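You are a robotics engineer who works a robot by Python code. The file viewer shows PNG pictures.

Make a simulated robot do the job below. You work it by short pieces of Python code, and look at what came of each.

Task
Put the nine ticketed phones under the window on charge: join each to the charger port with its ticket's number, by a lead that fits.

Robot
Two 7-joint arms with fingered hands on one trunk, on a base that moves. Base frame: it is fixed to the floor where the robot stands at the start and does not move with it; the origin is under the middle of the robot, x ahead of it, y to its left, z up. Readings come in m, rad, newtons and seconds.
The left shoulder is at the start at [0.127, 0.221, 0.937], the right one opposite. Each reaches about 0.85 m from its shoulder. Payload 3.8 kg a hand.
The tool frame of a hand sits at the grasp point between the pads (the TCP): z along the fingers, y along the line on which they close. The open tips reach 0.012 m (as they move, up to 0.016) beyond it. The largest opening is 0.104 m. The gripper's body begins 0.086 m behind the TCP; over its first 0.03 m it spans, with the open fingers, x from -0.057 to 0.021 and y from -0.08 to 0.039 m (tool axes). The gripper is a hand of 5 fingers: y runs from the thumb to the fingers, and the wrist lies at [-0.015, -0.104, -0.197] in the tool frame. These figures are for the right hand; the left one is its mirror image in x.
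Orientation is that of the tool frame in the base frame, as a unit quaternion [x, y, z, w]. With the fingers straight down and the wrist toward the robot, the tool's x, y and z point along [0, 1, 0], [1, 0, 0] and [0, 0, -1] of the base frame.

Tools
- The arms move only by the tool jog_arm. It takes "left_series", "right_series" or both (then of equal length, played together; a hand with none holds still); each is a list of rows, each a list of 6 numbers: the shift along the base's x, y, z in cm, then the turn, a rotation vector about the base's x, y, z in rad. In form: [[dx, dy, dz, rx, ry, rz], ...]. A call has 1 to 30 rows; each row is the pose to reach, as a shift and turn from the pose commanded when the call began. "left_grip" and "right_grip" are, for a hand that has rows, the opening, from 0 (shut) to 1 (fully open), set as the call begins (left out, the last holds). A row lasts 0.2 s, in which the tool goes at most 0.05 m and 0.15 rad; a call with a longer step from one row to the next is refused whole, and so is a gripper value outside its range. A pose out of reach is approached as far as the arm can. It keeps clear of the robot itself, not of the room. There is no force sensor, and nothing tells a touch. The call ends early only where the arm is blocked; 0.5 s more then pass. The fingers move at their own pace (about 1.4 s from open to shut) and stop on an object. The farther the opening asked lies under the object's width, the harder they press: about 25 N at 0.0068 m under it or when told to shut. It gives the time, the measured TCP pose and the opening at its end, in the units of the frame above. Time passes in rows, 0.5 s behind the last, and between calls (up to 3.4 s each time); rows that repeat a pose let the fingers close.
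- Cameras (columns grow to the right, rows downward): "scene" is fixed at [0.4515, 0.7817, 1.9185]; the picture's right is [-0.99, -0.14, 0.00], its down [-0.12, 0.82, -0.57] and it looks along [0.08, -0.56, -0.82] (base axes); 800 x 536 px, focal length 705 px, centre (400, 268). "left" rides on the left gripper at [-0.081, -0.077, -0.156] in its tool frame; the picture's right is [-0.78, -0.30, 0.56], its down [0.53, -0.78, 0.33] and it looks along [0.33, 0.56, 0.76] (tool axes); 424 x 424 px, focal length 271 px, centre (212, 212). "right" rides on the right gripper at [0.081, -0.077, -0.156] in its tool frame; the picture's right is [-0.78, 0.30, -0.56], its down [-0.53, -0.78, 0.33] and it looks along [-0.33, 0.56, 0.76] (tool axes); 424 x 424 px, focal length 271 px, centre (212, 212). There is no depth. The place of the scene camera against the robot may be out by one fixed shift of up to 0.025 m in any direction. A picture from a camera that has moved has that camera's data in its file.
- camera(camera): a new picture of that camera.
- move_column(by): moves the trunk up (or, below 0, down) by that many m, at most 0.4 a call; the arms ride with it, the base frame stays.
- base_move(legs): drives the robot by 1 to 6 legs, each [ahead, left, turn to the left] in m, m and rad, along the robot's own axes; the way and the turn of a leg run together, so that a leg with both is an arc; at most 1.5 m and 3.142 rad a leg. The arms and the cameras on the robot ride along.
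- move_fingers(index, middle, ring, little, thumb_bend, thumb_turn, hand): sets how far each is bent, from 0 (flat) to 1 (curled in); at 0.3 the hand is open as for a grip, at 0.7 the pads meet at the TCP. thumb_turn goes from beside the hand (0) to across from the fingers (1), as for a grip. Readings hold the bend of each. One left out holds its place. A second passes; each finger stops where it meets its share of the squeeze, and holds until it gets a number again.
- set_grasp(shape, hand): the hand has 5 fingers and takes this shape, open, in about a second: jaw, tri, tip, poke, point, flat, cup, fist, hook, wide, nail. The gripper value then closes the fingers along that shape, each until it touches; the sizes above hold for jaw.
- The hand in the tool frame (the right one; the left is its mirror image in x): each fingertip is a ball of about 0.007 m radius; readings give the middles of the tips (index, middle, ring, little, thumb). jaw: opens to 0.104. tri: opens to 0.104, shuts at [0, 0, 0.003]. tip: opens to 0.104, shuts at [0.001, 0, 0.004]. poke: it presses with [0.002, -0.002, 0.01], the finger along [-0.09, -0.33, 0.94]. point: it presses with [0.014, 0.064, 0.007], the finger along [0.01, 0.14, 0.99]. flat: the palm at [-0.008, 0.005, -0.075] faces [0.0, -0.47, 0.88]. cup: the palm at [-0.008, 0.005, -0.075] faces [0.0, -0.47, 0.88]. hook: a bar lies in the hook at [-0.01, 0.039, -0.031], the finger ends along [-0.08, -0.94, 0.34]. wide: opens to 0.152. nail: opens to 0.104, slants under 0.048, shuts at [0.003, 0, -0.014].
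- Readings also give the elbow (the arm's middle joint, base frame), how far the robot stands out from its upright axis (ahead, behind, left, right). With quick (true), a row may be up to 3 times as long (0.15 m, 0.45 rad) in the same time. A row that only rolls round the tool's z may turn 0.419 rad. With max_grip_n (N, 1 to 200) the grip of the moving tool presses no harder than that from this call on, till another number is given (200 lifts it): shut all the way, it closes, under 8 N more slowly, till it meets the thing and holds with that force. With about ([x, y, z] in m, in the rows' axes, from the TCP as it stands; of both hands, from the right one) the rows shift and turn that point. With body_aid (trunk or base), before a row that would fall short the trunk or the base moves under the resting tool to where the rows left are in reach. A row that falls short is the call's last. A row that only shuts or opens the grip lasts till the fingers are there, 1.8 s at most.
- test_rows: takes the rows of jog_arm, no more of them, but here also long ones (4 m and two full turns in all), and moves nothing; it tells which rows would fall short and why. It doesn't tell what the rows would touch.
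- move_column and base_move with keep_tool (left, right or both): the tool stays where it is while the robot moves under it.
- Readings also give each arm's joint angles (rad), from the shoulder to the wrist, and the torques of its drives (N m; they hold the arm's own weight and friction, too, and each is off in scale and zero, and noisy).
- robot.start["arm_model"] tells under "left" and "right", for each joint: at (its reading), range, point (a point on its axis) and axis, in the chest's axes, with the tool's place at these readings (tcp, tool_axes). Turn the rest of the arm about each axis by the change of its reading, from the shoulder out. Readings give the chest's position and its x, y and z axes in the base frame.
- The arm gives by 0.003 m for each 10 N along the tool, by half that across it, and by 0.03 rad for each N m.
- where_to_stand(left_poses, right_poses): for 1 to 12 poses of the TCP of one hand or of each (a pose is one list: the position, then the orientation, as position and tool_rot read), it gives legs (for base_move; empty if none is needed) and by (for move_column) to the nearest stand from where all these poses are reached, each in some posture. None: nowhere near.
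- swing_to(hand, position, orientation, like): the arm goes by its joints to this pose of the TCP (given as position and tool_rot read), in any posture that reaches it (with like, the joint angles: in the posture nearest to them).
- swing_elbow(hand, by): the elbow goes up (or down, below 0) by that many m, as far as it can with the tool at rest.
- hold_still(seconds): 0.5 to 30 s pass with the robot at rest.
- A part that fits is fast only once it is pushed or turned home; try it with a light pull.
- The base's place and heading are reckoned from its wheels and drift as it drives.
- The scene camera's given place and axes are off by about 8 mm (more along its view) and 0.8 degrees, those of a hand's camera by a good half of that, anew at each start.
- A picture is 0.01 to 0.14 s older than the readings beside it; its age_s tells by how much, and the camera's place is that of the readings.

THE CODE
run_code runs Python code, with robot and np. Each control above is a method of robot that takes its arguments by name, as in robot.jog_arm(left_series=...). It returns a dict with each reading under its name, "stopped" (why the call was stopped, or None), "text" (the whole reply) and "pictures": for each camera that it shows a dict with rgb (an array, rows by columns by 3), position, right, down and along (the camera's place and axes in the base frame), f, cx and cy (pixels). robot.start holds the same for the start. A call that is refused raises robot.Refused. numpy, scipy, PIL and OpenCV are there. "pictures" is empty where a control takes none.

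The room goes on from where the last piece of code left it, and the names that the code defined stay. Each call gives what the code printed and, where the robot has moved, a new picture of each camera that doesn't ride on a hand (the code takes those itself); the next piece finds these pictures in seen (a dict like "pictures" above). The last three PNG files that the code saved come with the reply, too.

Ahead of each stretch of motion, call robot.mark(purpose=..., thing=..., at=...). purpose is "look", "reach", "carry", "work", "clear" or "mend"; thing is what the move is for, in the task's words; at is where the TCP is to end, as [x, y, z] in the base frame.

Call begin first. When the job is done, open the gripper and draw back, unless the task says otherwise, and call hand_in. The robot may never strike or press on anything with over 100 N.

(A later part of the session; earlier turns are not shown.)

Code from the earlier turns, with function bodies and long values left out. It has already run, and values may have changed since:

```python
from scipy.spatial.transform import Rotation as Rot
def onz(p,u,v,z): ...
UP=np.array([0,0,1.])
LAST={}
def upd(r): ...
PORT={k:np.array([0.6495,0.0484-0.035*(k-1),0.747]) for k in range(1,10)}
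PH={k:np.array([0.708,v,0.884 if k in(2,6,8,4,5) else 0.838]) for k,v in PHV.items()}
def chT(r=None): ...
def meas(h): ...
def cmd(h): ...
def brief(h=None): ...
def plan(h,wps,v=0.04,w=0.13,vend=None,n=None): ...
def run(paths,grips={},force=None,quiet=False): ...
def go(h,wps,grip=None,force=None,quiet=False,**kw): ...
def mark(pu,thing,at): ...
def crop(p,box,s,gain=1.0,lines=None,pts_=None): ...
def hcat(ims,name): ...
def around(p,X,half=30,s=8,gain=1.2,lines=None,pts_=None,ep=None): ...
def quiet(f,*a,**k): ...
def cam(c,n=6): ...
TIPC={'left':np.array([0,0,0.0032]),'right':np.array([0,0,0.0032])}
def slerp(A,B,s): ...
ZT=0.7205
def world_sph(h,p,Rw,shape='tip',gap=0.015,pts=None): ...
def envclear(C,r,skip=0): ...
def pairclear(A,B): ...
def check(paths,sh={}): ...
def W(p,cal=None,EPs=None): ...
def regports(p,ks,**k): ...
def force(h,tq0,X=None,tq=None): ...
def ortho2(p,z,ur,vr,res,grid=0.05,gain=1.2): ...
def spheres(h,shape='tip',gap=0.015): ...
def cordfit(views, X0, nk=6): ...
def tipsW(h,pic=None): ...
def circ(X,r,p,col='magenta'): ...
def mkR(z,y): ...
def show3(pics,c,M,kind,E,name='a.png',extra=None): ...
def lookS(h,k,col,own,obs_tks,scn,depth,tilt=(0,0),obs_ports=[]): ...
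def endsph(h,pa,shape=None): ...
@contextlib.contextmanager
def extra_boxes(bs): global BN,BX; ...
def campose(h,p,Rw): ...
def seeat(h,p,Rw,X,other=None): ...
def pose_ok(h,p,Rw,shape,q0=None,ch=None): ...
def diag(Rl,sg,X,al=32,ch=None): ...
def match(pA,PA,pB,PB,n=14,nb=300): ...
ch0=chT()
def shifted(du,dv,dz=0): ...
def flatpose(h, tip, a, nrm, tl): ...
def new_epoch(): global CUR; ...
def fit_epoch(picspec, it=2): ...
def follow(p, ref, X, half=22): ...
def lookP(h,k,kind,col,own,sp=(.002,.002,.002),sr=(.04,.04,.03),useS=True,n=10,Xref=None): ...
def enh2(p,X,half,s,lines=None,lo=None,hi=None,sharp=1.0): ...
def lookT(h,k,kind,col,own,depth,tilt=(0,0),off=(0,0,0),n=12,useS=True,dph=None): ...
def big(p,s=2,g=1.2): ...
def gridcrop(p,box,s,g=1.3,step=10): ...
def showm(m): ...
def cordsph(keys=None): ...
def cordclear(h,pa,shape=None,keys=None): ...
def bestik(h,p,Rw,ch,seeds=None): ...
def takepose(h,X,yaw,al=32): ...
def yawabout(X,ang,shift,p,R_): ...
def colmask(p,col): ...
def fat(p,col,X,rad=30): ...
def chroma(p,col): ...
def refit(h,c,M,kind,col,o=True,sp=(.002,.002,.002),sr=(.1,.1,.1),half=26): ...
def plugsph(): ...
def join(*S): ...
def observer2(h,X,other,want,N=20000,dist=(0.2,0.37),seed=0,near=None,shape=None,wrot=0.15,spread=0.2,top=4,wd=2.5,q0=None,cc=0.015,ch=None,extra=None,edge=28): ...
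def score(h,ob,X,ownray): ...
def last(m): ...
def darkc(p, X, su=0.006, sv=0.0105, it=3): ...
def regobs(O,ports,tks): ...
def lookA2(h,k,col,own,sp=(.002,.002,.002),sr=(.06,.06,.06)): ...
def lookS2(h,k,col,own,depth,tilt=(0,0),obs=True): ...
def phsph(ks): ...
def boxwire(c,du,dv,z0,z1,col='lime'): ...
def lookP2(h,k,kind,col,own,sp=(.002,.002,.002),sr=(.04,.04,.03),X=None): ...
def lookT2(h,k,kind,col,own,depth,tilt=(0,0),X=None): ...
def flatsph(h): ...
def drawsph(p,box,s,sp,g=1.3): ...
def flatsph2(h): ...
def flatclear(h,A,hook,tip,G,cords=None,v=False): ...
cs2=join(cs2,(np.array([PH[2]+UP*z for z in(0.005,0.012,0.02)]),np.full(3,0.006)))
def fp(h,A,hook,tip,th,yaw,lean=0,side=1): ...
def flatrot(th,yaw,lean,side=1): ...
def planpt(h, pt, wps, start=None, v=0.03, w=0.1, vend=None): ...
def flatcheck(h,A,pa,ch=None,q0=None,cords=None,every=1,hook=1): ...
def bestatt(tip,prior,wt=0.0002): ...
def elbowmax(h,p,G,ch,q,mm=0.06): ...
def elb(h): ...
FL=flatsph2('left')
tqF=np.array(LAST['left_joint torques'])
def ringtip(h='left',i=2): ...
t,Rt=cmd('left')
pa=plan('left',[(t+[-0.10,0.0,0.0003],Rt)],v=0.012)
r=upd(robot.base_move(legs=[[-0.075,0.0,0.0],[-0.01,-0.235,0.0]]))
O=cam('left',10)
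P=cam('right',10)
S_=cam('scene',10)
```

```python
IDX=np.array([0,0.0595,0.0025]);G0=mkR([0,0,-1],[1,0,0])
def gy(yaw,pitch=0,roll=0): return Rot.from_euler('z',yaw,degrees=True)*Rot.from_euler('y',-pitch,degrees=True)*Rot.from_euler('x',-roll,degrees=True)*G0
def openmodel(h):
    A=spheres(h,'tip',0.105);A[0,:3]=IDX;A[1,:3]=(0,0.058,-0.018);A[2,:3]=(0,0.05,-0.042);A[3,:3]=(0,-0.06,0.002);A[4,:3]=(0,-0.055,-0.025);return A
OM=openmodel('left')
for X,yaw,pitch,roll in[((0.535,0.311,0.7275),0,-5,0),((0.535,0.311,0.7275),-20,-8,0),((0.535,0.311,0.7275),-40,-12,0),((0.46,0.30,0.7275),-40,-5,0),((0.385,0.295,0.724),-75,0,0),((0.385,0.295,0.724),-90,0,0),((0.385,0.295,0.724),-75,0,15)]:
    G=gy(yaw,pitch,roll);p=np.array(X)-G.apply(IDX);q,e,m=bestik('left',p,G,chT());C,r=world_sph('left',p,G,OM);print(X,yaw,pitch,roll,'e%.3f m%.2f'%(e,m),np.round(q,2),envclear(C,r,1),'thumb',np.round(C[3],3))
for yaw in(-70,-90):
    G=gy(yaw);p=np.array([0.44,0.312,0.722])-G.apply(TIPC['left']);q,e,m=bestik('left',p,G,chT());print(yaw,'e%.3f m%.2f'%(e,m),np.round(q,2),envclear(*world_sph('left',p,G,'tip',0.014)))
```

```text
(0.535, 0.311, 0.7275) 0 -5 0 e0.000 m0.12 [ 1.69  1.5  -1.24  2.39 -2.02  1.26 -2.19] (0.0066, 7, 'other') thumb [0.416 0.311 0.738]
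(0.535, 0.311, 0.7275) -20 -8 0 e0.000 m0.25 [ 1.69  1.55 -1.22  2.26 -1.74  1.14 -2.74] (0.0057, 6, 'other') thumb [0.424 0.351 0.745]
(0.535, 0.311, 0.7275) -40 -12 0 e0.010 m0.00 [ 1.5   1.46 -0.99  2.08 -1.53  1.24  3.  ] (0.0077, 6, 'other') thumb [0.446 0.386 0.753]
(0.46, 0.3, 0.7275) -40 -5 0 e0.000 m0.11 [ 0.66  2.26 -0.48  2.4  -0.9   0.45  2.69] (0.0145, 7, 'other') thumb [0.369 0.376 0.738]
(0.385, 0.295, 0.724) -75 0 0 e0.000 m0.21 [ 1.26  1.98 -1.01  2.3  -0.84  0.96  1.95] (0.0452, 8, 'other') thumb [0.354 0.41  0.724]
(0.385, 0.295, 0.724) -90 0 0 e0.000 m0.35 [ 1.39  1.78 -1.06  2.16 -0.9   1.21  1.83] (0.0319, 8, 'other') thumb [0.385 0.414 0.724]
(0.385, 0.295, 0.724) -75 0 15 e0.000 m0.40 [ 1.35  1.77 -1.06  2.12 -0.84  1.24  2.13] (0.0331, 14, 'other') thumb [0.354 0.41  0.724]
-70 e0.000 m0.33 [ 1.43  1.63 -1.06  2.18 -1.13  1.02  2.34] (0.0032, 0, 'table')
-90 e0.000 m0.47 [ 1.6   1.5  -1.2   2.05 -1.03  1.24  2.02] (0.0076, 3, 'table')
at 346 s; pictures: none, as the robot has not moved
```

```python
g_=0.062/2+0.007;THB=np.array([0,-g_,0.003]);HM=spheres('left','tip',0.062)
for X,yaw,pitch,roll in[((0.535,0.311,0.7275),70,24,0),((0.535,0.311,0.7275),85,24,0),((0.535,0.311,0.7275),55,24,0),((0.385,0.295,0.724),70,15,0),((0.385,0.295,0.724),55,15,0),((0.385,0.295,0.724),85,10,0)]:
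    G=gy(yaw,pitch,roll);p=np.array(X)-G.apply(THB);q,e,m=bestik('left',p,G,chT(),[LAST['left_joint angles'],[2.0,0.8,-1.5,2.1,-2.0,1.0,-1.2]]);C,r=world_sph('left',p,G,HM);r[3]=-1;print(X,yaw,pitch,roll,'e%.3f m%.2f'%(e,m),np.round(q,2),envclear(C,r),'index',np.round(C[0],3))
for yaw,pitch,roll in((55,0,0),(70,0,0),(90,0,0),(70,-15,0),(70,0,15),(70,0,-15)):
    G=gy(yaw,pitch,roll);p=np.array([0.438,0.312,0.722])-G.apply(TIPC['left']);q,e,m=bestik('left',p,G,chT(),[LAST['left_joint angles'],[2.0,0.8,-1.5,2.1,-2.0,1.0,-1.2]]);print(yaw,pitch,roll,'e%.3f m%.2f'%(e,m),np.round(q,2),envclear(*world_sph('left',p,G,'tip',0.014)),np.round(G.apply([0,0,1]),2))
```

```text
(0.535, 0.311, 0.7275) 70 24 0 e0.000 m0.08 [ 2.48  0.7  -2.26  2.04 -2.08  1.93 -0.7 ] (0.0075, 0, 'other') index [0.559 0.377 0.757]
(0.535, 0.311, 0.7275) 85 24 0 e0.000 m0.07 [ 2.53  0.55 -2.35  1.88 -1.78  1.94 -0.53] (0.0075, 0, 'other') index [0.541 0.381 0.757]
(0.535, 0.311, 0.7275) 55 24 0 e0.000 m0.12 [ 2.34  0.9  -2.11  2.17 -2.4   1.89 -0.96] (0.0075, 0, 'other') index [0.575 0.368 0.757]
(0.385, 0.295, 0.724) 70 15 0 e0.016 m0.00 [ 2.59  0.92 -2.28  2.51 -1.91  2.01 -0.42] (0.043, 0, 'table') index [0.41  0.364 0.743]
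(0.385, 0.295, 0.724) 55 15 0 e0.057 m0.00 [ 2.43  1.13 -2.15  2.51 -2.25  2.01 -0.76] (0.0285, 0, 'table') index [0.427 0.355 0.743]
(0.385, 0.295, 0.724) 85 10 0 e0.000 m0.00 [ 2.57  0.95 -2.23  2.46 -1.71  2.01 -0.26] (0.0584, 0, 'table') index [0.392 0.37  0.736]
55 0 0 e0.000 m0.03 [ 2.13  1.23 -1.76  2.48 -2.12  1.88 -0.99] (0.002, 0, 'table') [ 0.  0. -1.]
70 0 0 e0.000 m0.09 [ 2.32  1.1  -1.95  2.39 -1.94  1.92 -0.69] (0.0052, 0, 'table') [ 0.  0. -1.]
90 0 0 e0.000 m0.08 [ 2.42  0.97 -2.06  2.26 -1.69  1.93 -0.36] (0.0096, 3, 'table') [ 0.  0. -1.]
70 -15 0 e0.000 m0.17 [ 2.04  1.28 -1.6   2.34 -1.85  1.82 -0.89] (0.002, 2, 'other') [-0.09 -0.24 -0.97]
70 0 15 e0.024 m0.00 [ 2.04  1.28 -1.72  2.51 -2.24  1.89 -0.61] (0.005, 0, 'table') [ 0.24 -0.09 -0.97]
70 0 -15 e0.000 m0.08 [ 2.45  0.91 -2.1   2.2  -1.7   1.92 -0.81] (0.0044, 2, 'other') [-0.24  0.09 -0.97]
at 346 s; pictures: none, as the robot has not moved
```

```python
sd=[LAST['left_joint angles'],[2.0,0.8,-1.5,2.1,-2.0,1.0,-1.2]]
def tst(tests,stands):
    for du,dv in stands:
        ch=shifted(du,dv);print(du,dv,end=': ')
        for nm,h,p,G in tests:
            q,e,m=bestik(h,p,G,ch,sd if h=='left' else [LAST['right_joint angles'],[2.0,0.8,-1.5,2.1,-2.0,1.0,-1.2],[2.3,0.8,-2.1,2.1,-2.5,1.7,0.1]]);print(nm,'%.2f'%m if e<1e-3 else 'X%.3f'%e,end=' | ')
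        print()
def tp_(X,G,pt): return np.array(X)-G.apply(pt),G
tests=[('drag0','left',*tp_((0.535,0.311,0.7275),gy(70,24),THB)),('drag1','left',*tp_((0.385,0.295,0.724),gy(70,15),THB)),('pinch','left',*tp_((0.438,0.312,0.722),gy(80,-5),TIPC['left'])),('lift','left',*tp_((0.5,0.16,0.98),gy(60,-10),TIPC['left'])),
('take','right',*takepose('right',(0.55,0.13,0.85),10)),('port4','right',*takepose('right',PORT[4]+UP*0.025,0)),('ph4','right',*takepose('right',PH[4]+UP*0.025,0,28)),('ph6','right',*takepose('right',PH[6]+UP*0.025,0,28))]
tst(tests,[(-0.017,0.05),(-0.06,0.05),(-0.10,0.05),(-0.14,0.05),(-0.10,0.12),(-0.10,0.18),(-0.14,0.15)])
```

```text
-0.017 0.05: drag0 0.08 | drag1 X0.017 | pinch 0.10 | lift 0.01 | take 0.17 | port4 0.28 | ph4 0.34 | ph6 0.25 | 
-0.06 0.05: drag0 0.13 | drag1 0.02 | pinch 0.15 | lift 0.05 | take 0.21 | port4 0.34 | ph4 0.42 | ph6 0.23 | 
-0.1 0.05: drag0 0.17 | drag1 0.06 | pinch 0.19 | lift 0.08 | take 0.25 | port4 0.40 | ph4 0.43 | ph6 0.10 | 
-0.14 0.05: drag0 0.23 | drag1 0.10 | pinch 0.23 | lift 0.10 | take 0.25 | port4 0.48 | ph4 0.45 | ph6 X0.093 | 
-0.1 0.12: drag0 0.17 | drag1 0.15 | pinch 0.23 | lift 0.08 | take 0.28 | port4 0.43 | ph4 0.35 | ph6 0.39 | 
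-0.1 0.18: drag0 0.16 | drag1 0.19 | pinch 0.26 | lift 0.06 | take 0.29 | port4 0.32 | ph4 0.30 | ph6 0.46 | 
-0.14 0.15: drag0 0.19 | drag1 0.18 | pinch 0.26 | lift 0.07 | take 0.34 | port4 0.38 | ph4 0.37 | ph6 0.37 |
at 346 s; pictures: none, as the robot has not moved
```

```python
GD=gy(70,24);t,Rt=cmd('left');pa=plan('left',[(t+[0.01,0.02,0.02],slerp(Rt,GD,0.15)),((0.57,0.22,0.82),slerp(Rt,GD,0.75))],v=0.04);flatcheck('left',FL,pa,cords=cordsph(),every=2)
mark('mend','blue lead out from behind the rack',(0.535,0.33,0.74));run({'left':pa})
upd(robot.base_move(legs=[[-0.083,0.07,0.0]]));new_epoch()
upd(robot.set_grasp(shape='tip',hand='left'));brief()
O=cam('left',10);P=cam('right',10);fit_epoch([(P,[8,4,9,5,7,3],[]),(O,[2,1],[])]);print(chT()[0]-ch0[0])
p,G=tp_((0.537,0.312,0.745),GD,THB);pa=plan('left',[(p+[-0.01,-0.01,0.03],GD),(p,GD)],v=0.025,vend=0.01);check({'left':pa},{'left':('tip',0.062)})
run({'left':pa},{'left':0.6});print(tipsW('left'))
O=cam('left',10);S_=cam('scene',10)
hcat([big(O,2,1.4),crop(S_,(300,400,520,536),4,1.4)],'h.png')
```

```text
0 [0.453 0.083 0.745] e0.000 m0.10 table 9(0) cord 71
2 [0.462 0.122 0.777] e0.000 m0.20  cord 69
4 [0.478 0.171 0.799] e0.000 m0.31  cord 71
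6 [0.503 0.228 0.821] e0.000 m0.28  cord 63
8 [0.535 0.289 0.843] e0.000 m0.20  cord 64
9 [0.544 0.304 0.847] e0.000 m0.19  cord 64
left at [0.5701 0.2196 0.8223] off mm [ 0.1 -0.4  2.3] mrad [-1.  4. -2.] gap 0.0387 idx [-0.0125  0.0958 -0.0252] thb [-0.0397  0.0558 -0.0467] q [ 2.53  0.62 -1.95  1.93 -1.8   1.83 -0.74] tq [12.66 -1.41  7.58 -2.99 -1.01  0.62  0.01]
left at [0.488  0.2866 0.8211] off mm [-0.2  0.   0.4] mrad [0. 0. 0.] gap 0.0922 idx [0.0004 0.0584 0.0021] thb [-0.0077 -0.054   0.0041] q [ 2.53  0.62 -1.95  1.94 -1.81  1.83 -0.73] tq [13.56 -0.88  7.79 -2.93 -0.76  0.59 -0.06]
right at [ 0.4772 -0.1566  0.9208] off mm [ 0.7 -1.7  0. ] mrad [-0. -1.  0.] gap 0.0183 idx [0.0002 0.0171 0.003 ] thb [ 0.0004 -0.0173  0.0024] q [ 2.7   1.15 -2.06  2.45 -2.45  1.78 -0.01] tq [ 8.06 -5.11  6.34 -1.05 -0.87  0.27 -0.04]
EP [-0.0021  0.0022  0.0027] [('right', ('tk', 8), [-0.0, -0.0]), ('right', ('tk', 4), [0.1, 0.2]), ('right', ('tk', 9), [-0.1, 0.1]), ('right', ('tk', 5), [-0.1, -0.2]), ('right', ('tk', 7), [0.0, -0.3])]
[-0.1002  0.1175 -0.004 ]
left n 7 err 0.0000 margin 0.11 |j6| 1.83 body ((0.0351, 9, 'other'), 6) fingers ((0.017, 3, 'table'), 6) q [ 2.44  0.37 -2.23  1.61 -1.94  1.83 -0.82]
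between (0.1723, 0)
left at [0.5487 0.3435 0.7641] off mm [0.2 0.  0.9] mrad [-5.  2. -2.] gap 0.0627 idx [0.0003 0.0379 0.0039] thb [ 0.0005 -0.0392  0.003 ] q [ 2.42  0.38 -2.21  1.61 -1.95  1.84 -0.83] tq [15.16 -0.36  6.64 -3.86 -0.95  0.72  0.05]
(array([0.5609, 0.3777, 0.7758]), array([0.5363, 0.3111, 0.7456]))
at 354 s; pictures: scene, h.png
```

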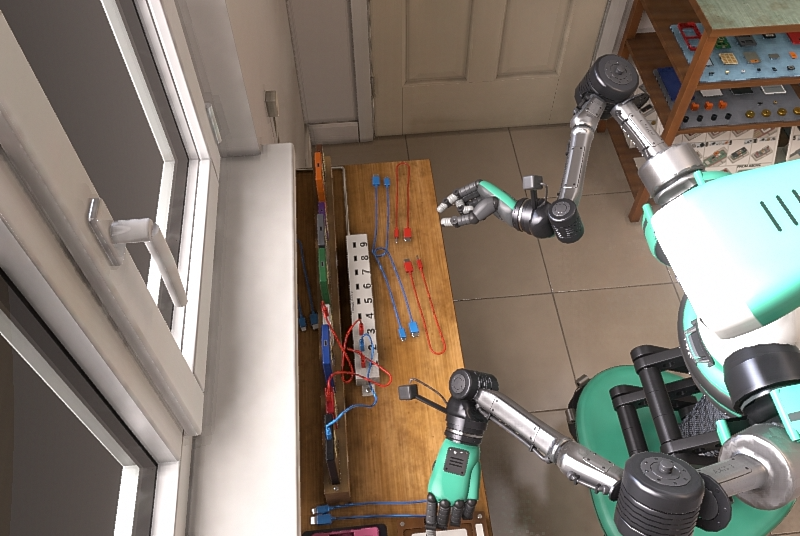

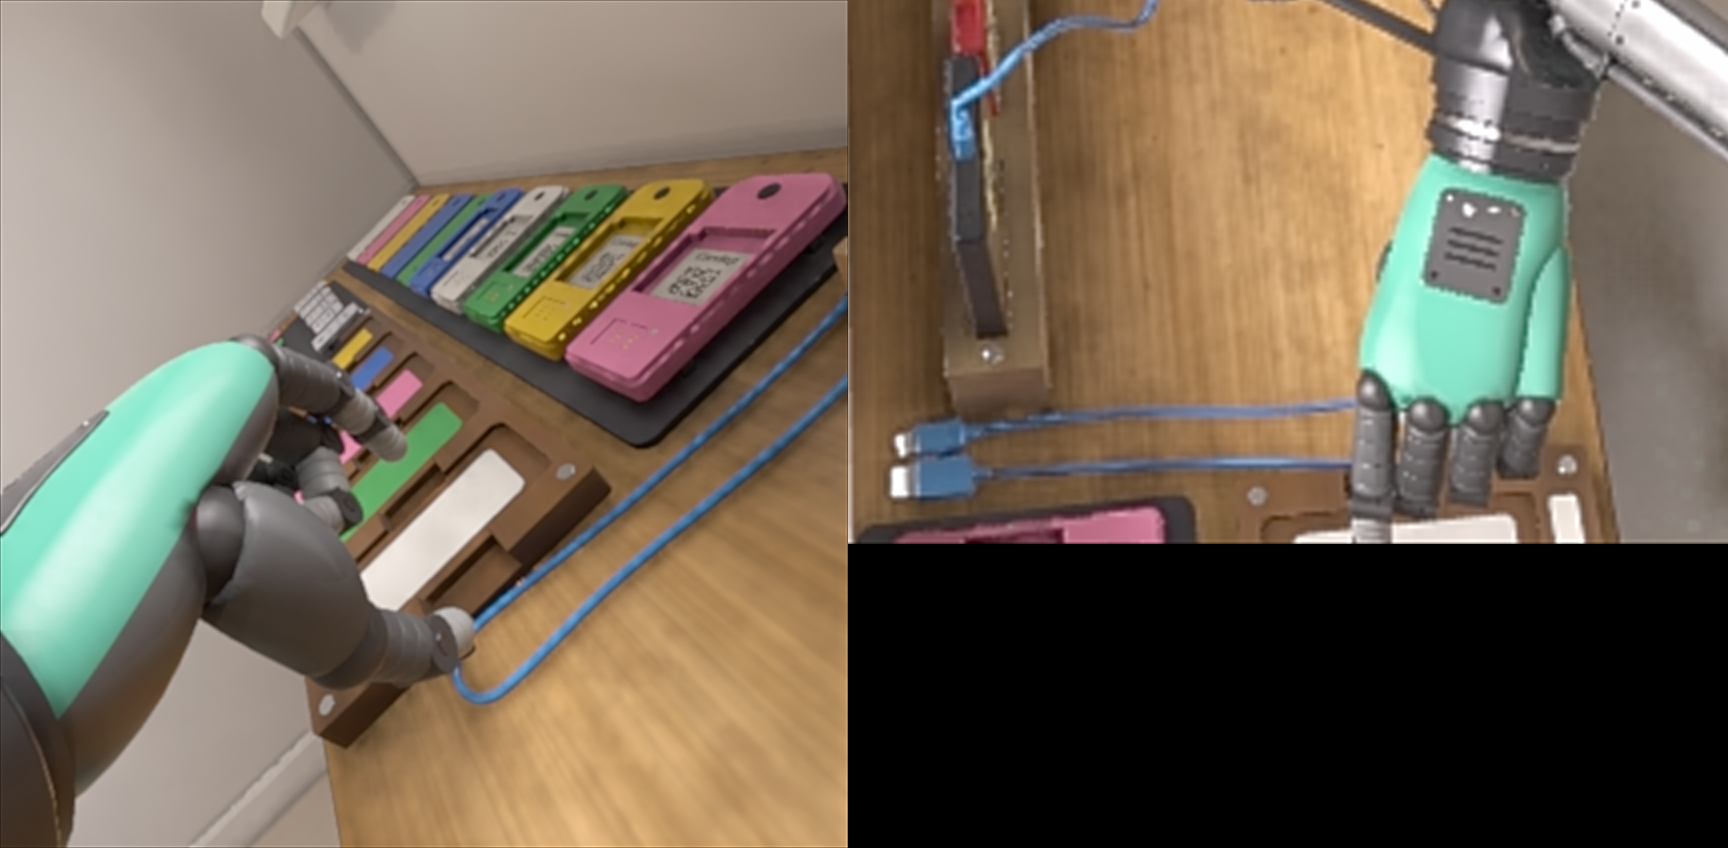

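```python
print([np.round(onz(W(O),u,v,ZT+0.002),4) for u,v in((240,349),(228,338),(262,333),(245,308))])
THB=np.array(LAST['left_fingertips'][4]);HM=spheres('left','tip',0.062)
pa=planpt('left',THB,[((0.536,0.3125,0.7255),GD)],v=0.008);tqF=np.array(LAST['left_joint torques']);run({'left':pa});print(force('left',tqF)[0],tipsW('left'))
G2=gy(74,16)
pa=planpt('left',THB,[((0.50,0.309,0.7255),GD),((0.456,0.306,0.7255),GD),((0.44,0.305,0.7225),GD),((0.39,0.302,0.716),G2)],v=0.015);flatcheck('left',HM,pa,hook=3,every=2)
mark('carry','blue lead out from behind the rack',pa[-1][0]);run({'left':pa});print(tipsW('left'))
O=cam('left',10);S_=cam('scene',10)
hcat([big(O,2,1.4),crop(S_,(340,400,560,536),4,1.4)],'h.png')
```

```text
[array([0.5267, 0.303 , 0.7225]), array([0.5223, 0.3166, 0.7225]), array([0.5456, 0.3002, 0.7225]), array([0.5448, 0.3257, 0.7225])]
left at [0.5482 0.3429 0.7472] off mm [-0.1 -1.9  3. ] mrad [-10.  -1.  -3.] gap 0.0609 idx [0.0003 0.0379 0.0039] thb [ 0.0005 -0.0374  0.003 ] q [ 2.39  0.38 -2.22  1.6  -1.96  1.82 -0.8 ] tq [13.36  0.66  5.24 -2.37 -0.21  0.28 -0.11]
[ 1.3 -0.7  4.6] (array([0.5605, 0.3771, 0.7587]), array([0.5364, 0.312 , 0.7295]))
0 [0.53  0.313 0.726] e0.000 m0.17 table 16(4) other 6(0) 
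2 [0.5   0.31  0.726] e0.000 m0.15 table 16(4) other 6(0) 
4 [0.471 0.308 0.726] e0.000 m0.14 table 16(4) other 6(0) 
6 [0.442 0.306 0.723] e0.000 m0.13 other 3(0) 
8 [0.413 0.304 0.719] e0.000 m0.14  
10 [0.391 0.303 0.716] e0.000 m0.15  
left at [0.4004 0.3378 0.7287] off mm [-0.3  0.5 -1. ] mrad [-4. -5.  1.] gap 0.0608 idx [0.0003 0.0379 0.0039] thb [ 0.0001 -0.0399  0.0016] q [ 2.51  0.56 -2.22  2.15 -1.75  1.91 -0.41] tq [12.68 -0.69  6.48 -2.58 -0.41  1.09 -0.06]
(array([0.4103, 0.374 , 0.7353]), array([0.3899, 0.3013, 0.7162]))
at 357 s; pictures: scene, h.png
```

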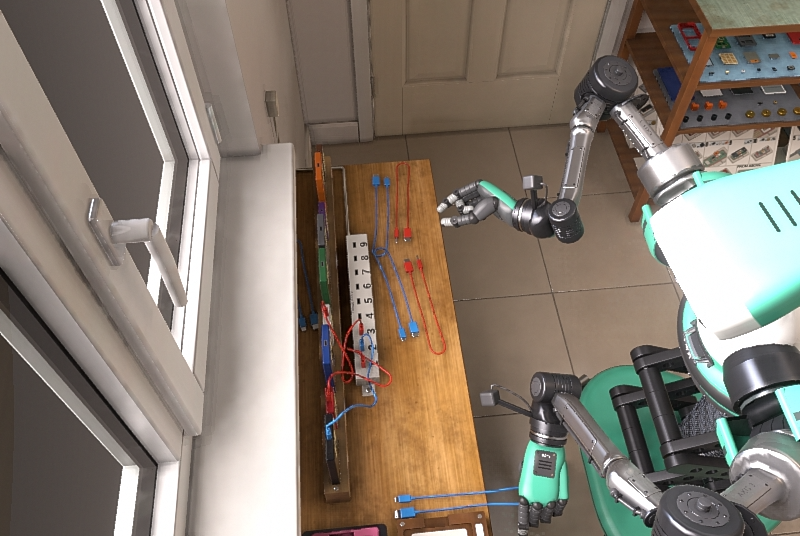

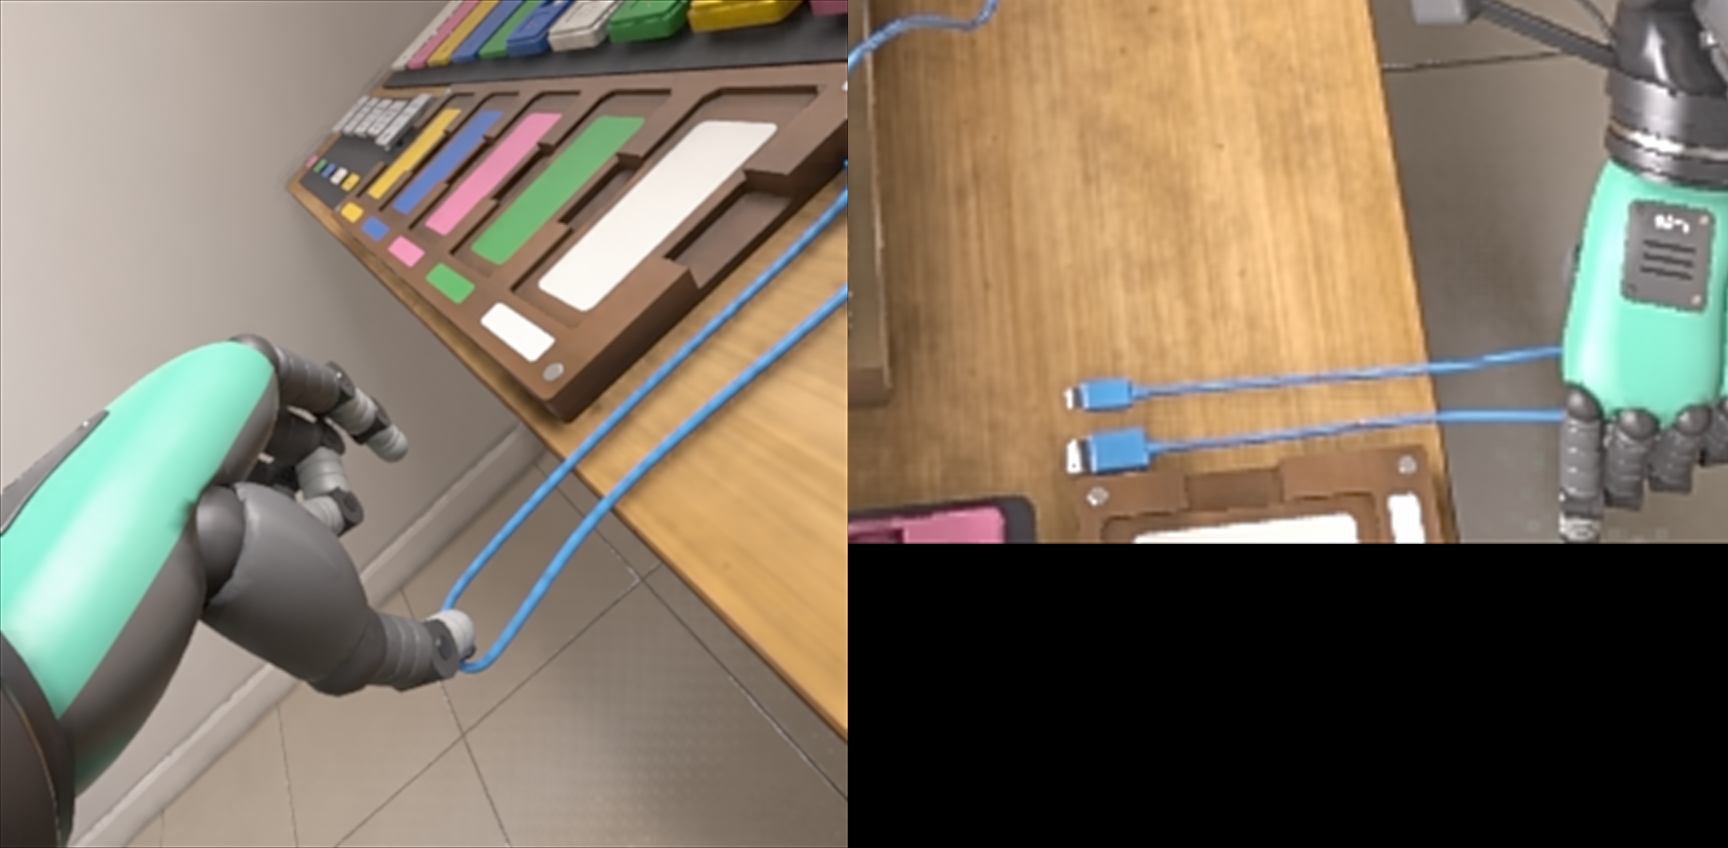

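```python
quiet(regports,S_,[5,6,7,8,9],sp=0.001,sr=0.0001)
print('A strand');mA=match(O,[(225,302),(235,286),(255,264),(282,236),(330,189),(370,150)],S_,[(519,504),(505,503.7),(487,504),(460,507),(430,510.5),(415,512)],n=12);showm(mA)
print('C strand');showm(match(O,[(248,325),(265,303),(285,273),(300,256),(340,217),(400,165)],S_,[(518,488),(505,489.5),(487,492),(460,494),(430,497),(411,498)],n=8))
```

```text
A strand
[([0.396, 0.317, 0.708], 0, np.float64(-8.1))]
[([0.406, 0.318, 0.712], 8, np.float64(0.1))]
[([0.42, 0.317, 0.715], 31, np.float64(0.1))]
[([0.433, 0.317, 0.717], 53, np.float64(0.2))]
[([0.446, 0.316, 0.719], 74, np.float64(0.5))]
[([0.459, 0.316, 0.72], 95, np.float64(0.4))]
[([0.471, 0.315, 0.721], 116, np.float64(0.2))]
[([0.483, 0.316, 0.721], 136, np.float64(0.4))]
[([0.495, 0.316, 0.721], 156, np.float64(0.5))]
[([0.507, 0.316, 0.721], 176, np.float64(0.5))]
[([0.518, 0.317, 0.721], 196, np.float64(0.3))]
[([0.53, 0.317, 0.722], 215, np.float64(0.5))]
C strand
[([0.399, 0.291, 0.709], 3, np.float64(0.4))]
[([0.419, 0.292, 0.713], 34, np.float64(0.6))]
[([0.439, 0.295, 0.718], 64, np.float64(0.4))]
[([0.457, 0.296, 0.72], 94, np.float64(0.5))]
[([0.476, 0.295, 0.721], 124, np.float64(0.2))]
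[([0.494, 0.295, 0.722], 153, np.float64(0.0))]
[([0.511, 0.295, 0.722], 181, np.float64(0.2))]
[([0.528, 0.295, 0.721], 209, np.float64(0.2))]
at 357 s; pictures: none, as the robot has not moved
```

```python
GP=gy(84,-2);Xp=np.array([0.437,0.3172,0.7185]);pP=Xp-GP.apply(TIPC['left']);t,Rt=cmd('left')
pa=plan('left',[(t+[0.010,-0.004,0.014],slerp(Rt,GP,0.3)),(pP+[-0.003,0,0.016],GP),(pP,GP)],v=0.012,w=0.08,vend=0.005);check({'left':pa},{'left':('tip',0.03)})
mark('reach','blue lead for phone 4',pP);run({'left':pa},{'left':0.13});print(tipsW('left'))
O=cam('left',10);S_=cam('scene',10);ti,tt=tipsW('left')
hcat([around(O,Xp,45,6,1.3,None,[(Xp,'red'),(ti,'yellow'),(tt,'yellow')]),crop(S_,(440,460,550,536),7,1.4)],'h.png')
```

```text
left n 8 err 0.0000 margin 0.12 |j6| 1.78 body ((0.026, 6, 'table'), 7) fingers ((0.0087, 0, 'table'), 7) q [ 2.41  0.65 -2.07  1.93 -1.63  1.78 -0.5 ]
between (0.1769, 0)
left at [0.4373 0.3174 0.723 ] off mm [0.3 0.1 1.3] mrad [-3.  1. -2.] gap 0.0126 idx [-0.0008  0.0135  0.0036] thb [ 0.0003 -0.0143  0.0028] q [ 2.46  0.64 -2.12  1.94 -1.6   1.74 -0.5 ] tq [12.64 -0.86  7.13 -2.62 -0.54  0.6  -0.04]
(array([0.4395, 0.3306, 0.7189]), array([0.4354, 0.3032, 0.7207]))
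at 359 s; pictures: scene, h.png
```

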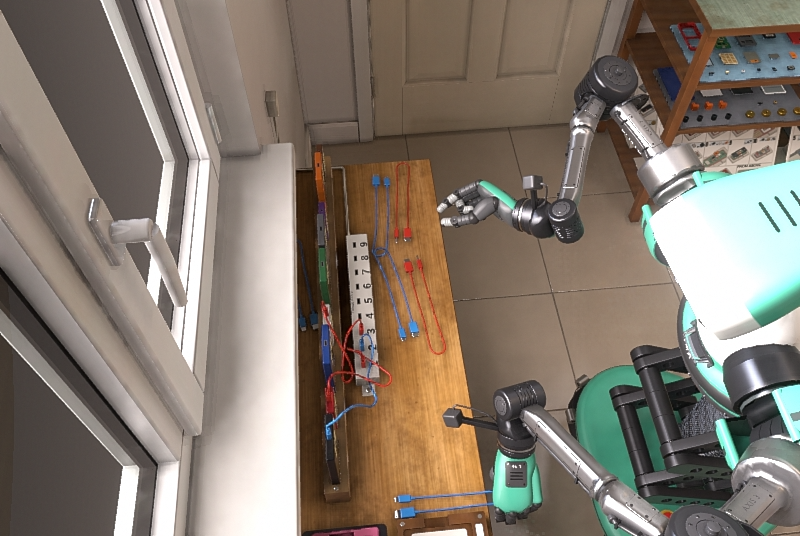

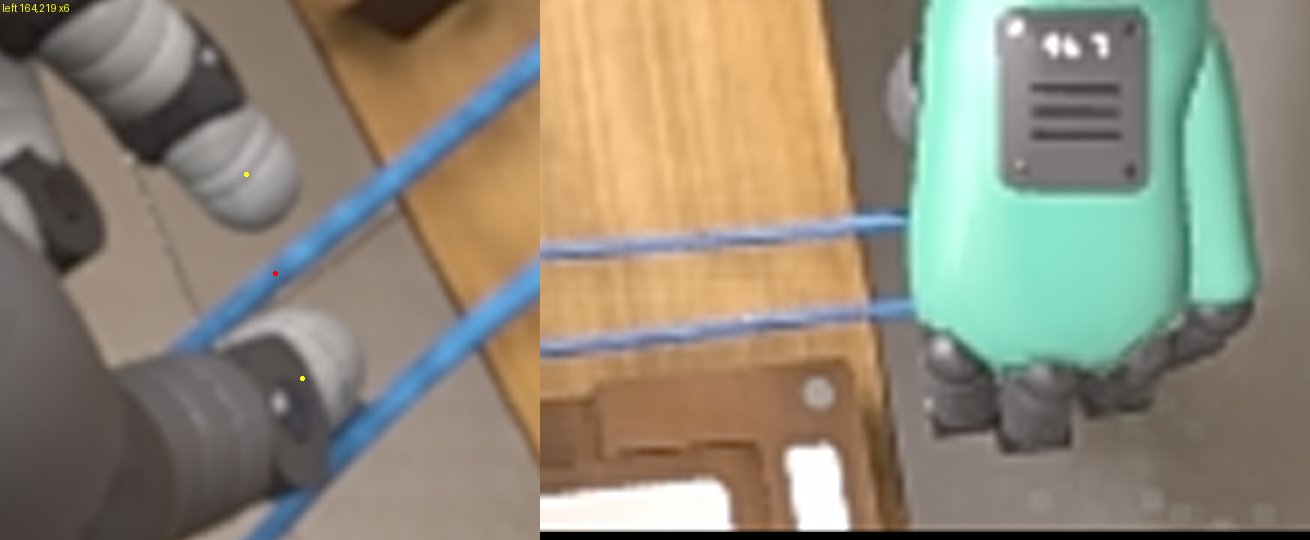

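```python
go('left',[cmd('left')],grip=0,force=6)
t,Rt=cmd('left');GQ=gy(75,-6);tgt=np.array([0.485,0.285,0.82]);mark('carry','blue lead for phone 4',tgt)
pa=plan('left',[(t+[0.002,0,0.02],Rt),(tgt,GQ)],v=0.016);check({'left':pa});run({'left':pa})
O=cam('left',10);S_=cam('scene',10)
hcat([big(O,2,1.4),crop(S_,(340,380,560,536),4,1.4)],'h.png')
```

```text
left at [0.4377 0.3174 0.7226] off mm [0.7 0.1 0.9] mrad [-3.  1. -2.] gap 0.0 idx [-0.0024  0.006   0.0054] thb [ 0.0002 -0.0072  0.0042] q [ 2.46  0.64 -2.12  1.94 -1.6   1.74 -0.5 ] tq [13.29 -1.19  7.16 -2.46 -0.46  0.7   0.02]
left n 9 err 0.0000 margin 0.17 |j6| 1.77 body ((0.0281, 6, 'other'), 0) fingers ((0.0104, 0, 'table'), 0) q [ 2.52  0.58 -1.95  1.71 -1.54  1.82 -0.82]
between (0.2095, 4)
left at [0.4845 0.2849 0.8211] off mm [-0.5 -0.1  1.1] mrad [-3. -5.  5.] gap 0.0 idx [-0.0014  0.0041  0.0043] thb [-0.0015 -0.0062  0.0036] q [ 2.55  0.58 -1.97  1.73 -1.52  1.81 -0.81] tq [14.38 -0.5   7.43 -3.49 -0.63  0.54  0.01]
at 363 s; pictures: scene, h.png
```

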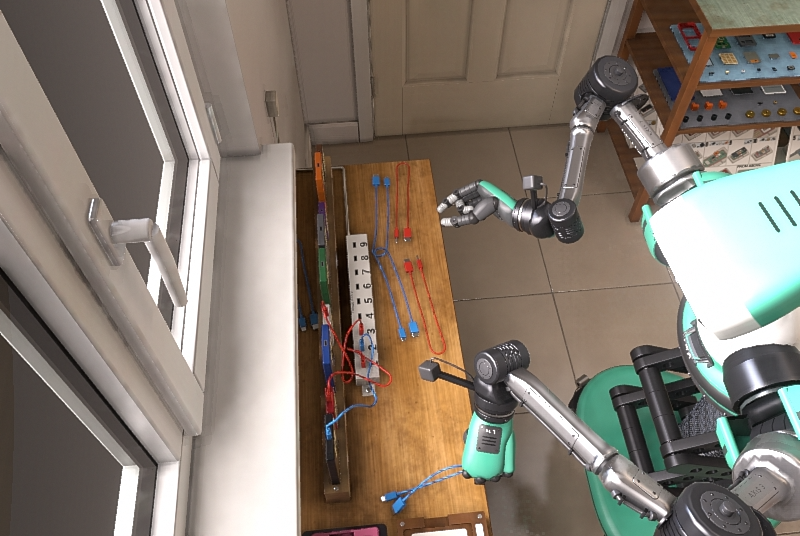

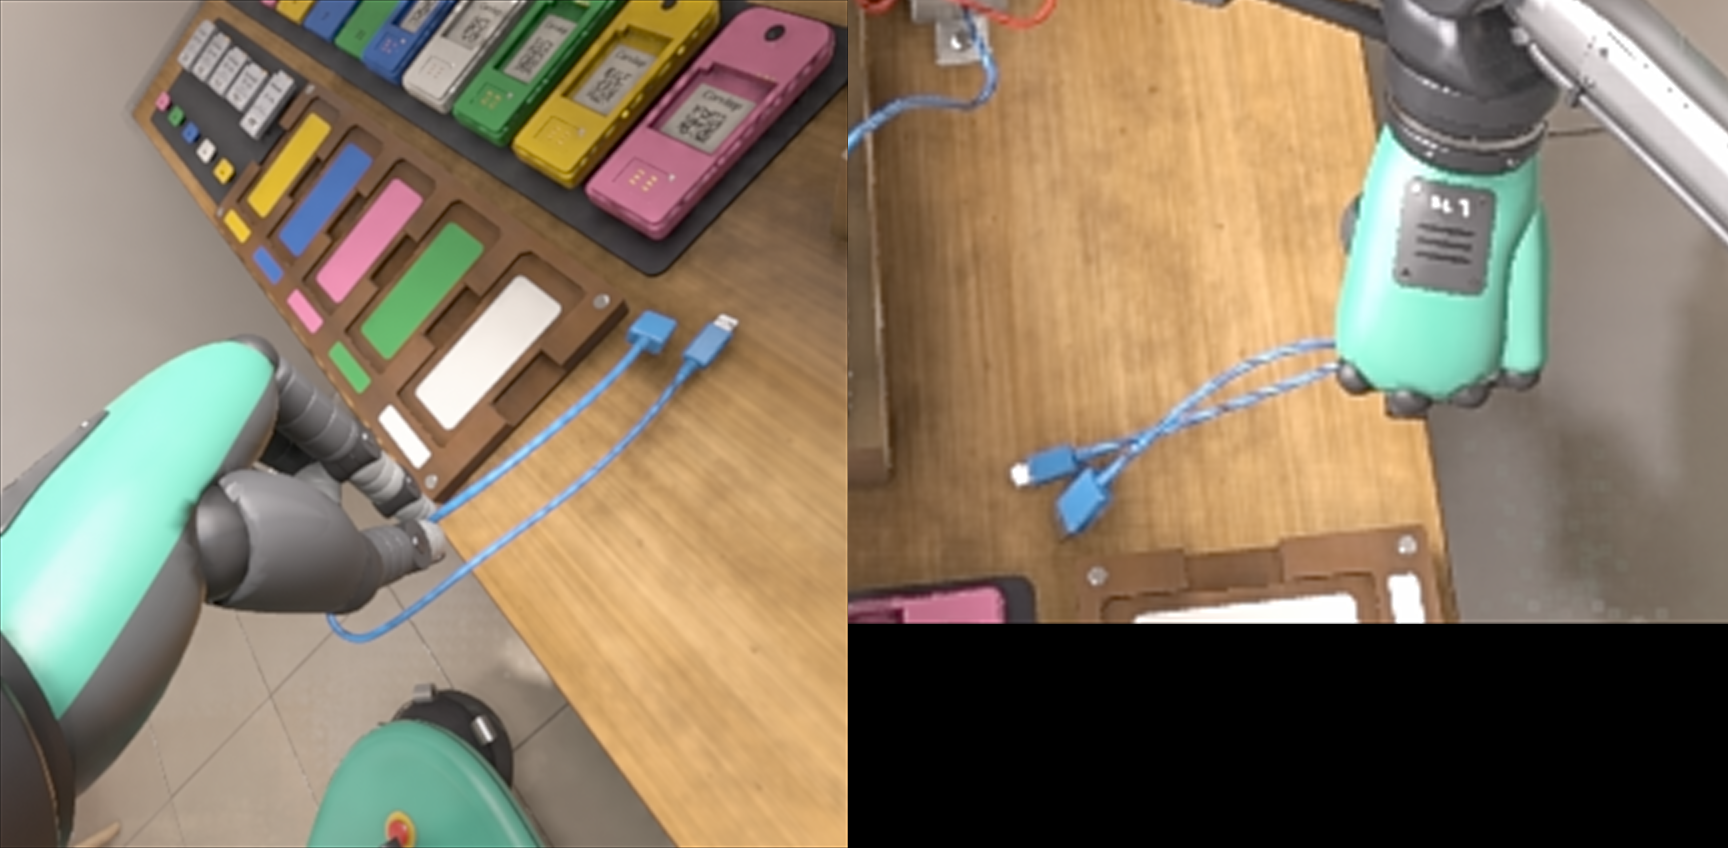

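```python
GQ=gy(5,0,-10);tgt=np.array([0.535,0.235,0.985]);t,Rt=cmd('left')
paL=plan('left',[((0.505,0.27,0.90),slerp(Rt,GQ,0.35)),(tgt,GQ)],v=0.018,w=0.09)
pw_,Gw=takepose('right',(0.54,0.095,0.865),85);tr,Rr=cmd('right')
paR=plan('right',[((0.52,-0.03,0.89),slerp(Rr,Gw,0.55)),(pw_,Gw)],v=0.03,n=len(paL))
check({'left':paL,'right':paR},{'right':('tip',0.03)});cordclear('right',paR,('tip',0.03));cordclear('left',paL)
for yaw in(70,85,100):
    p,G=takepose('right',(0.54,0.18,0.855),yaw);q,e,m=bestik('right',p,G,chT());print(yaw,'e%.3f m%.2f'%(e,m),np.round(q,2),pairclear(world_sph('right',p,G,'tip',0.03),endsph('left',paL)))
```

```text
left n 15 err 0.0000 margin 0.18 |j6| 1.66 body ((0.1005, 6, 'other'), 0) fingers ((0.0866, 0, 'other'), 0) q [ 2.57  0.53 -1.6   1.51 -1.74  1.66 -2.19]
right n 15 err 0.0000 margin 0.06 |j6| 0.54 body ((0.1124, 8, 'charger'), 14) fingers ((0.1122, 2, 'ph6'), 14) q [ 1.99  0.96 -1.5   1.95 -1.94  0.54 -1.5 ]
between (0.1097, 14)
cords right (0.0868, 14, 0, [0.611, 0.103, 0.78])
cords left (0.1301, 0, 26, [0.68, 0.217, 0.92])
70 e0.000 m0.33 [ 2.05  0.66 -1.58  1.99 -2.54  0.9  -0.73] 0.0777
85 e0.000 m0.63 [ 1.8   0.7  -1.31  1.88 -2.23  0.71 -1.32] 0.0766
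100 e0.000 m0.81 [ 1.73  0.66 -1.2   1.71 -1.7   0.66 -2.  ] 0.0821
at 363 s; pictures: none, as the robot has not moved
```

```python
mark('carry','blue lead for phone 4',tgt);run({'left':paL,'right':paR},{'right':0.3})
O=cam('left',10);P=cam('right',10);S_=cam('scene',10)
hcat([big(O),big(P)],'h.png')
```

```text
left at [0.5347 0.2343 0.9854] off mm [-0.3 -0.7  0.4] mrad [ 0. -6.  4.] gap 0.0 idx [-0.0014  0.0041  0.0043] thb [-0.0015 -0.0062  0.0036] q [ 2.7   0.53 -1.77  1.52 -1.62  1.57 -2.18] tq [13.77  0.19  7.19 -4.15 -0.91 -0.29  0.1 ]
right at [0.54   0.0946 0.8638] off mm [ 0.  -0.4 -1.2] mrad [-0. -1. -4.] gap 0.0308 idx [-0.0008  0.0221  0.0047] thb [-0.0001 -0.0229  0.0026] q [ 2.56  0.87 -2.15  1.96 -2.02  0.25 -1.14] tq [11.63 -3.71  8.28 -1.54 -0.16 -0.67 -0.01]
at 368 s; pictures: scene, h.png
```

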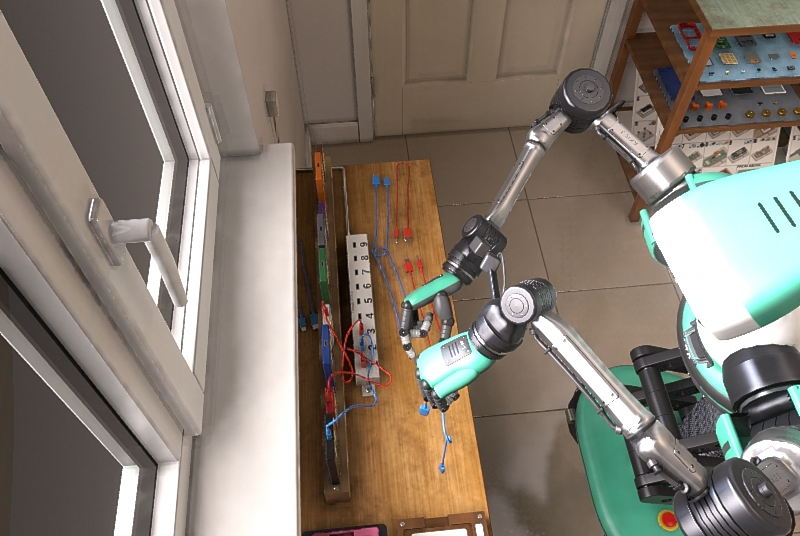

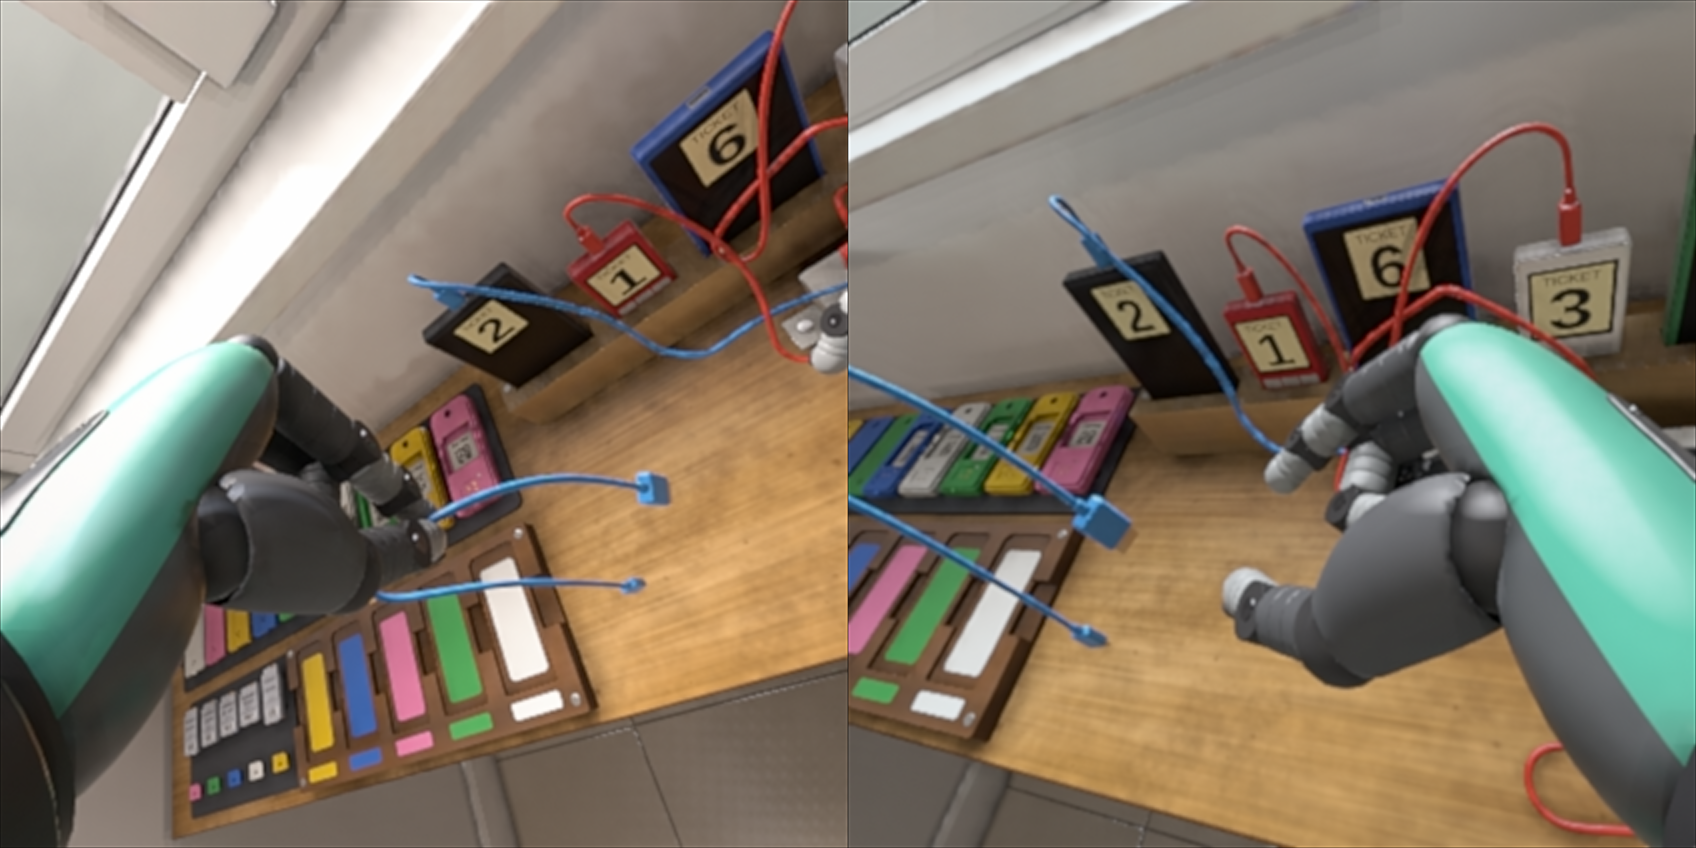

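```python
import inspect
PL=cam('left',6);PR=cam('right',6);PS=cam('scene',4)
hcat([big(PL,2,1.4),big(PR,2,1.4)],'a.png')
big(PS,2,1.2).save('b.png') if hasattr(big(PS,2,1.2),'save') else None
brief()
```

```text
left at [0.5347 0.2343 0.9854] off mm [-0.3 -0.7  0.4] mrad [ 0. -6.  4.] gap 0.0 idx [-0.0014  0.0041  0.0043] thb [-0.0015 -0.0062  0.0036] q [ 2.7   0.53 -1.77  1.52 -1.62  1.57 -2.18] tq [13.77  0.19  7.19 -4.15 -0.91 -0.29  0.1 ]
right at [0.54   0.0946 0.8638] off mm [ 0.  -0.4 -1.2] mrad [-0. -1. -4.] gap 0.0308 idx [-0.0008  0.0221  0.0047] thb [-0.0001 -0.0229  0.0026] q [ 2.56  0.87 -2.15  1.96 -2.02  0.25 -1.14] tq [11.63 -3.71  8.28 -1.54 -0.16 -0.67 -0.01]
at 368 s; pictures: a.png, b.png
```

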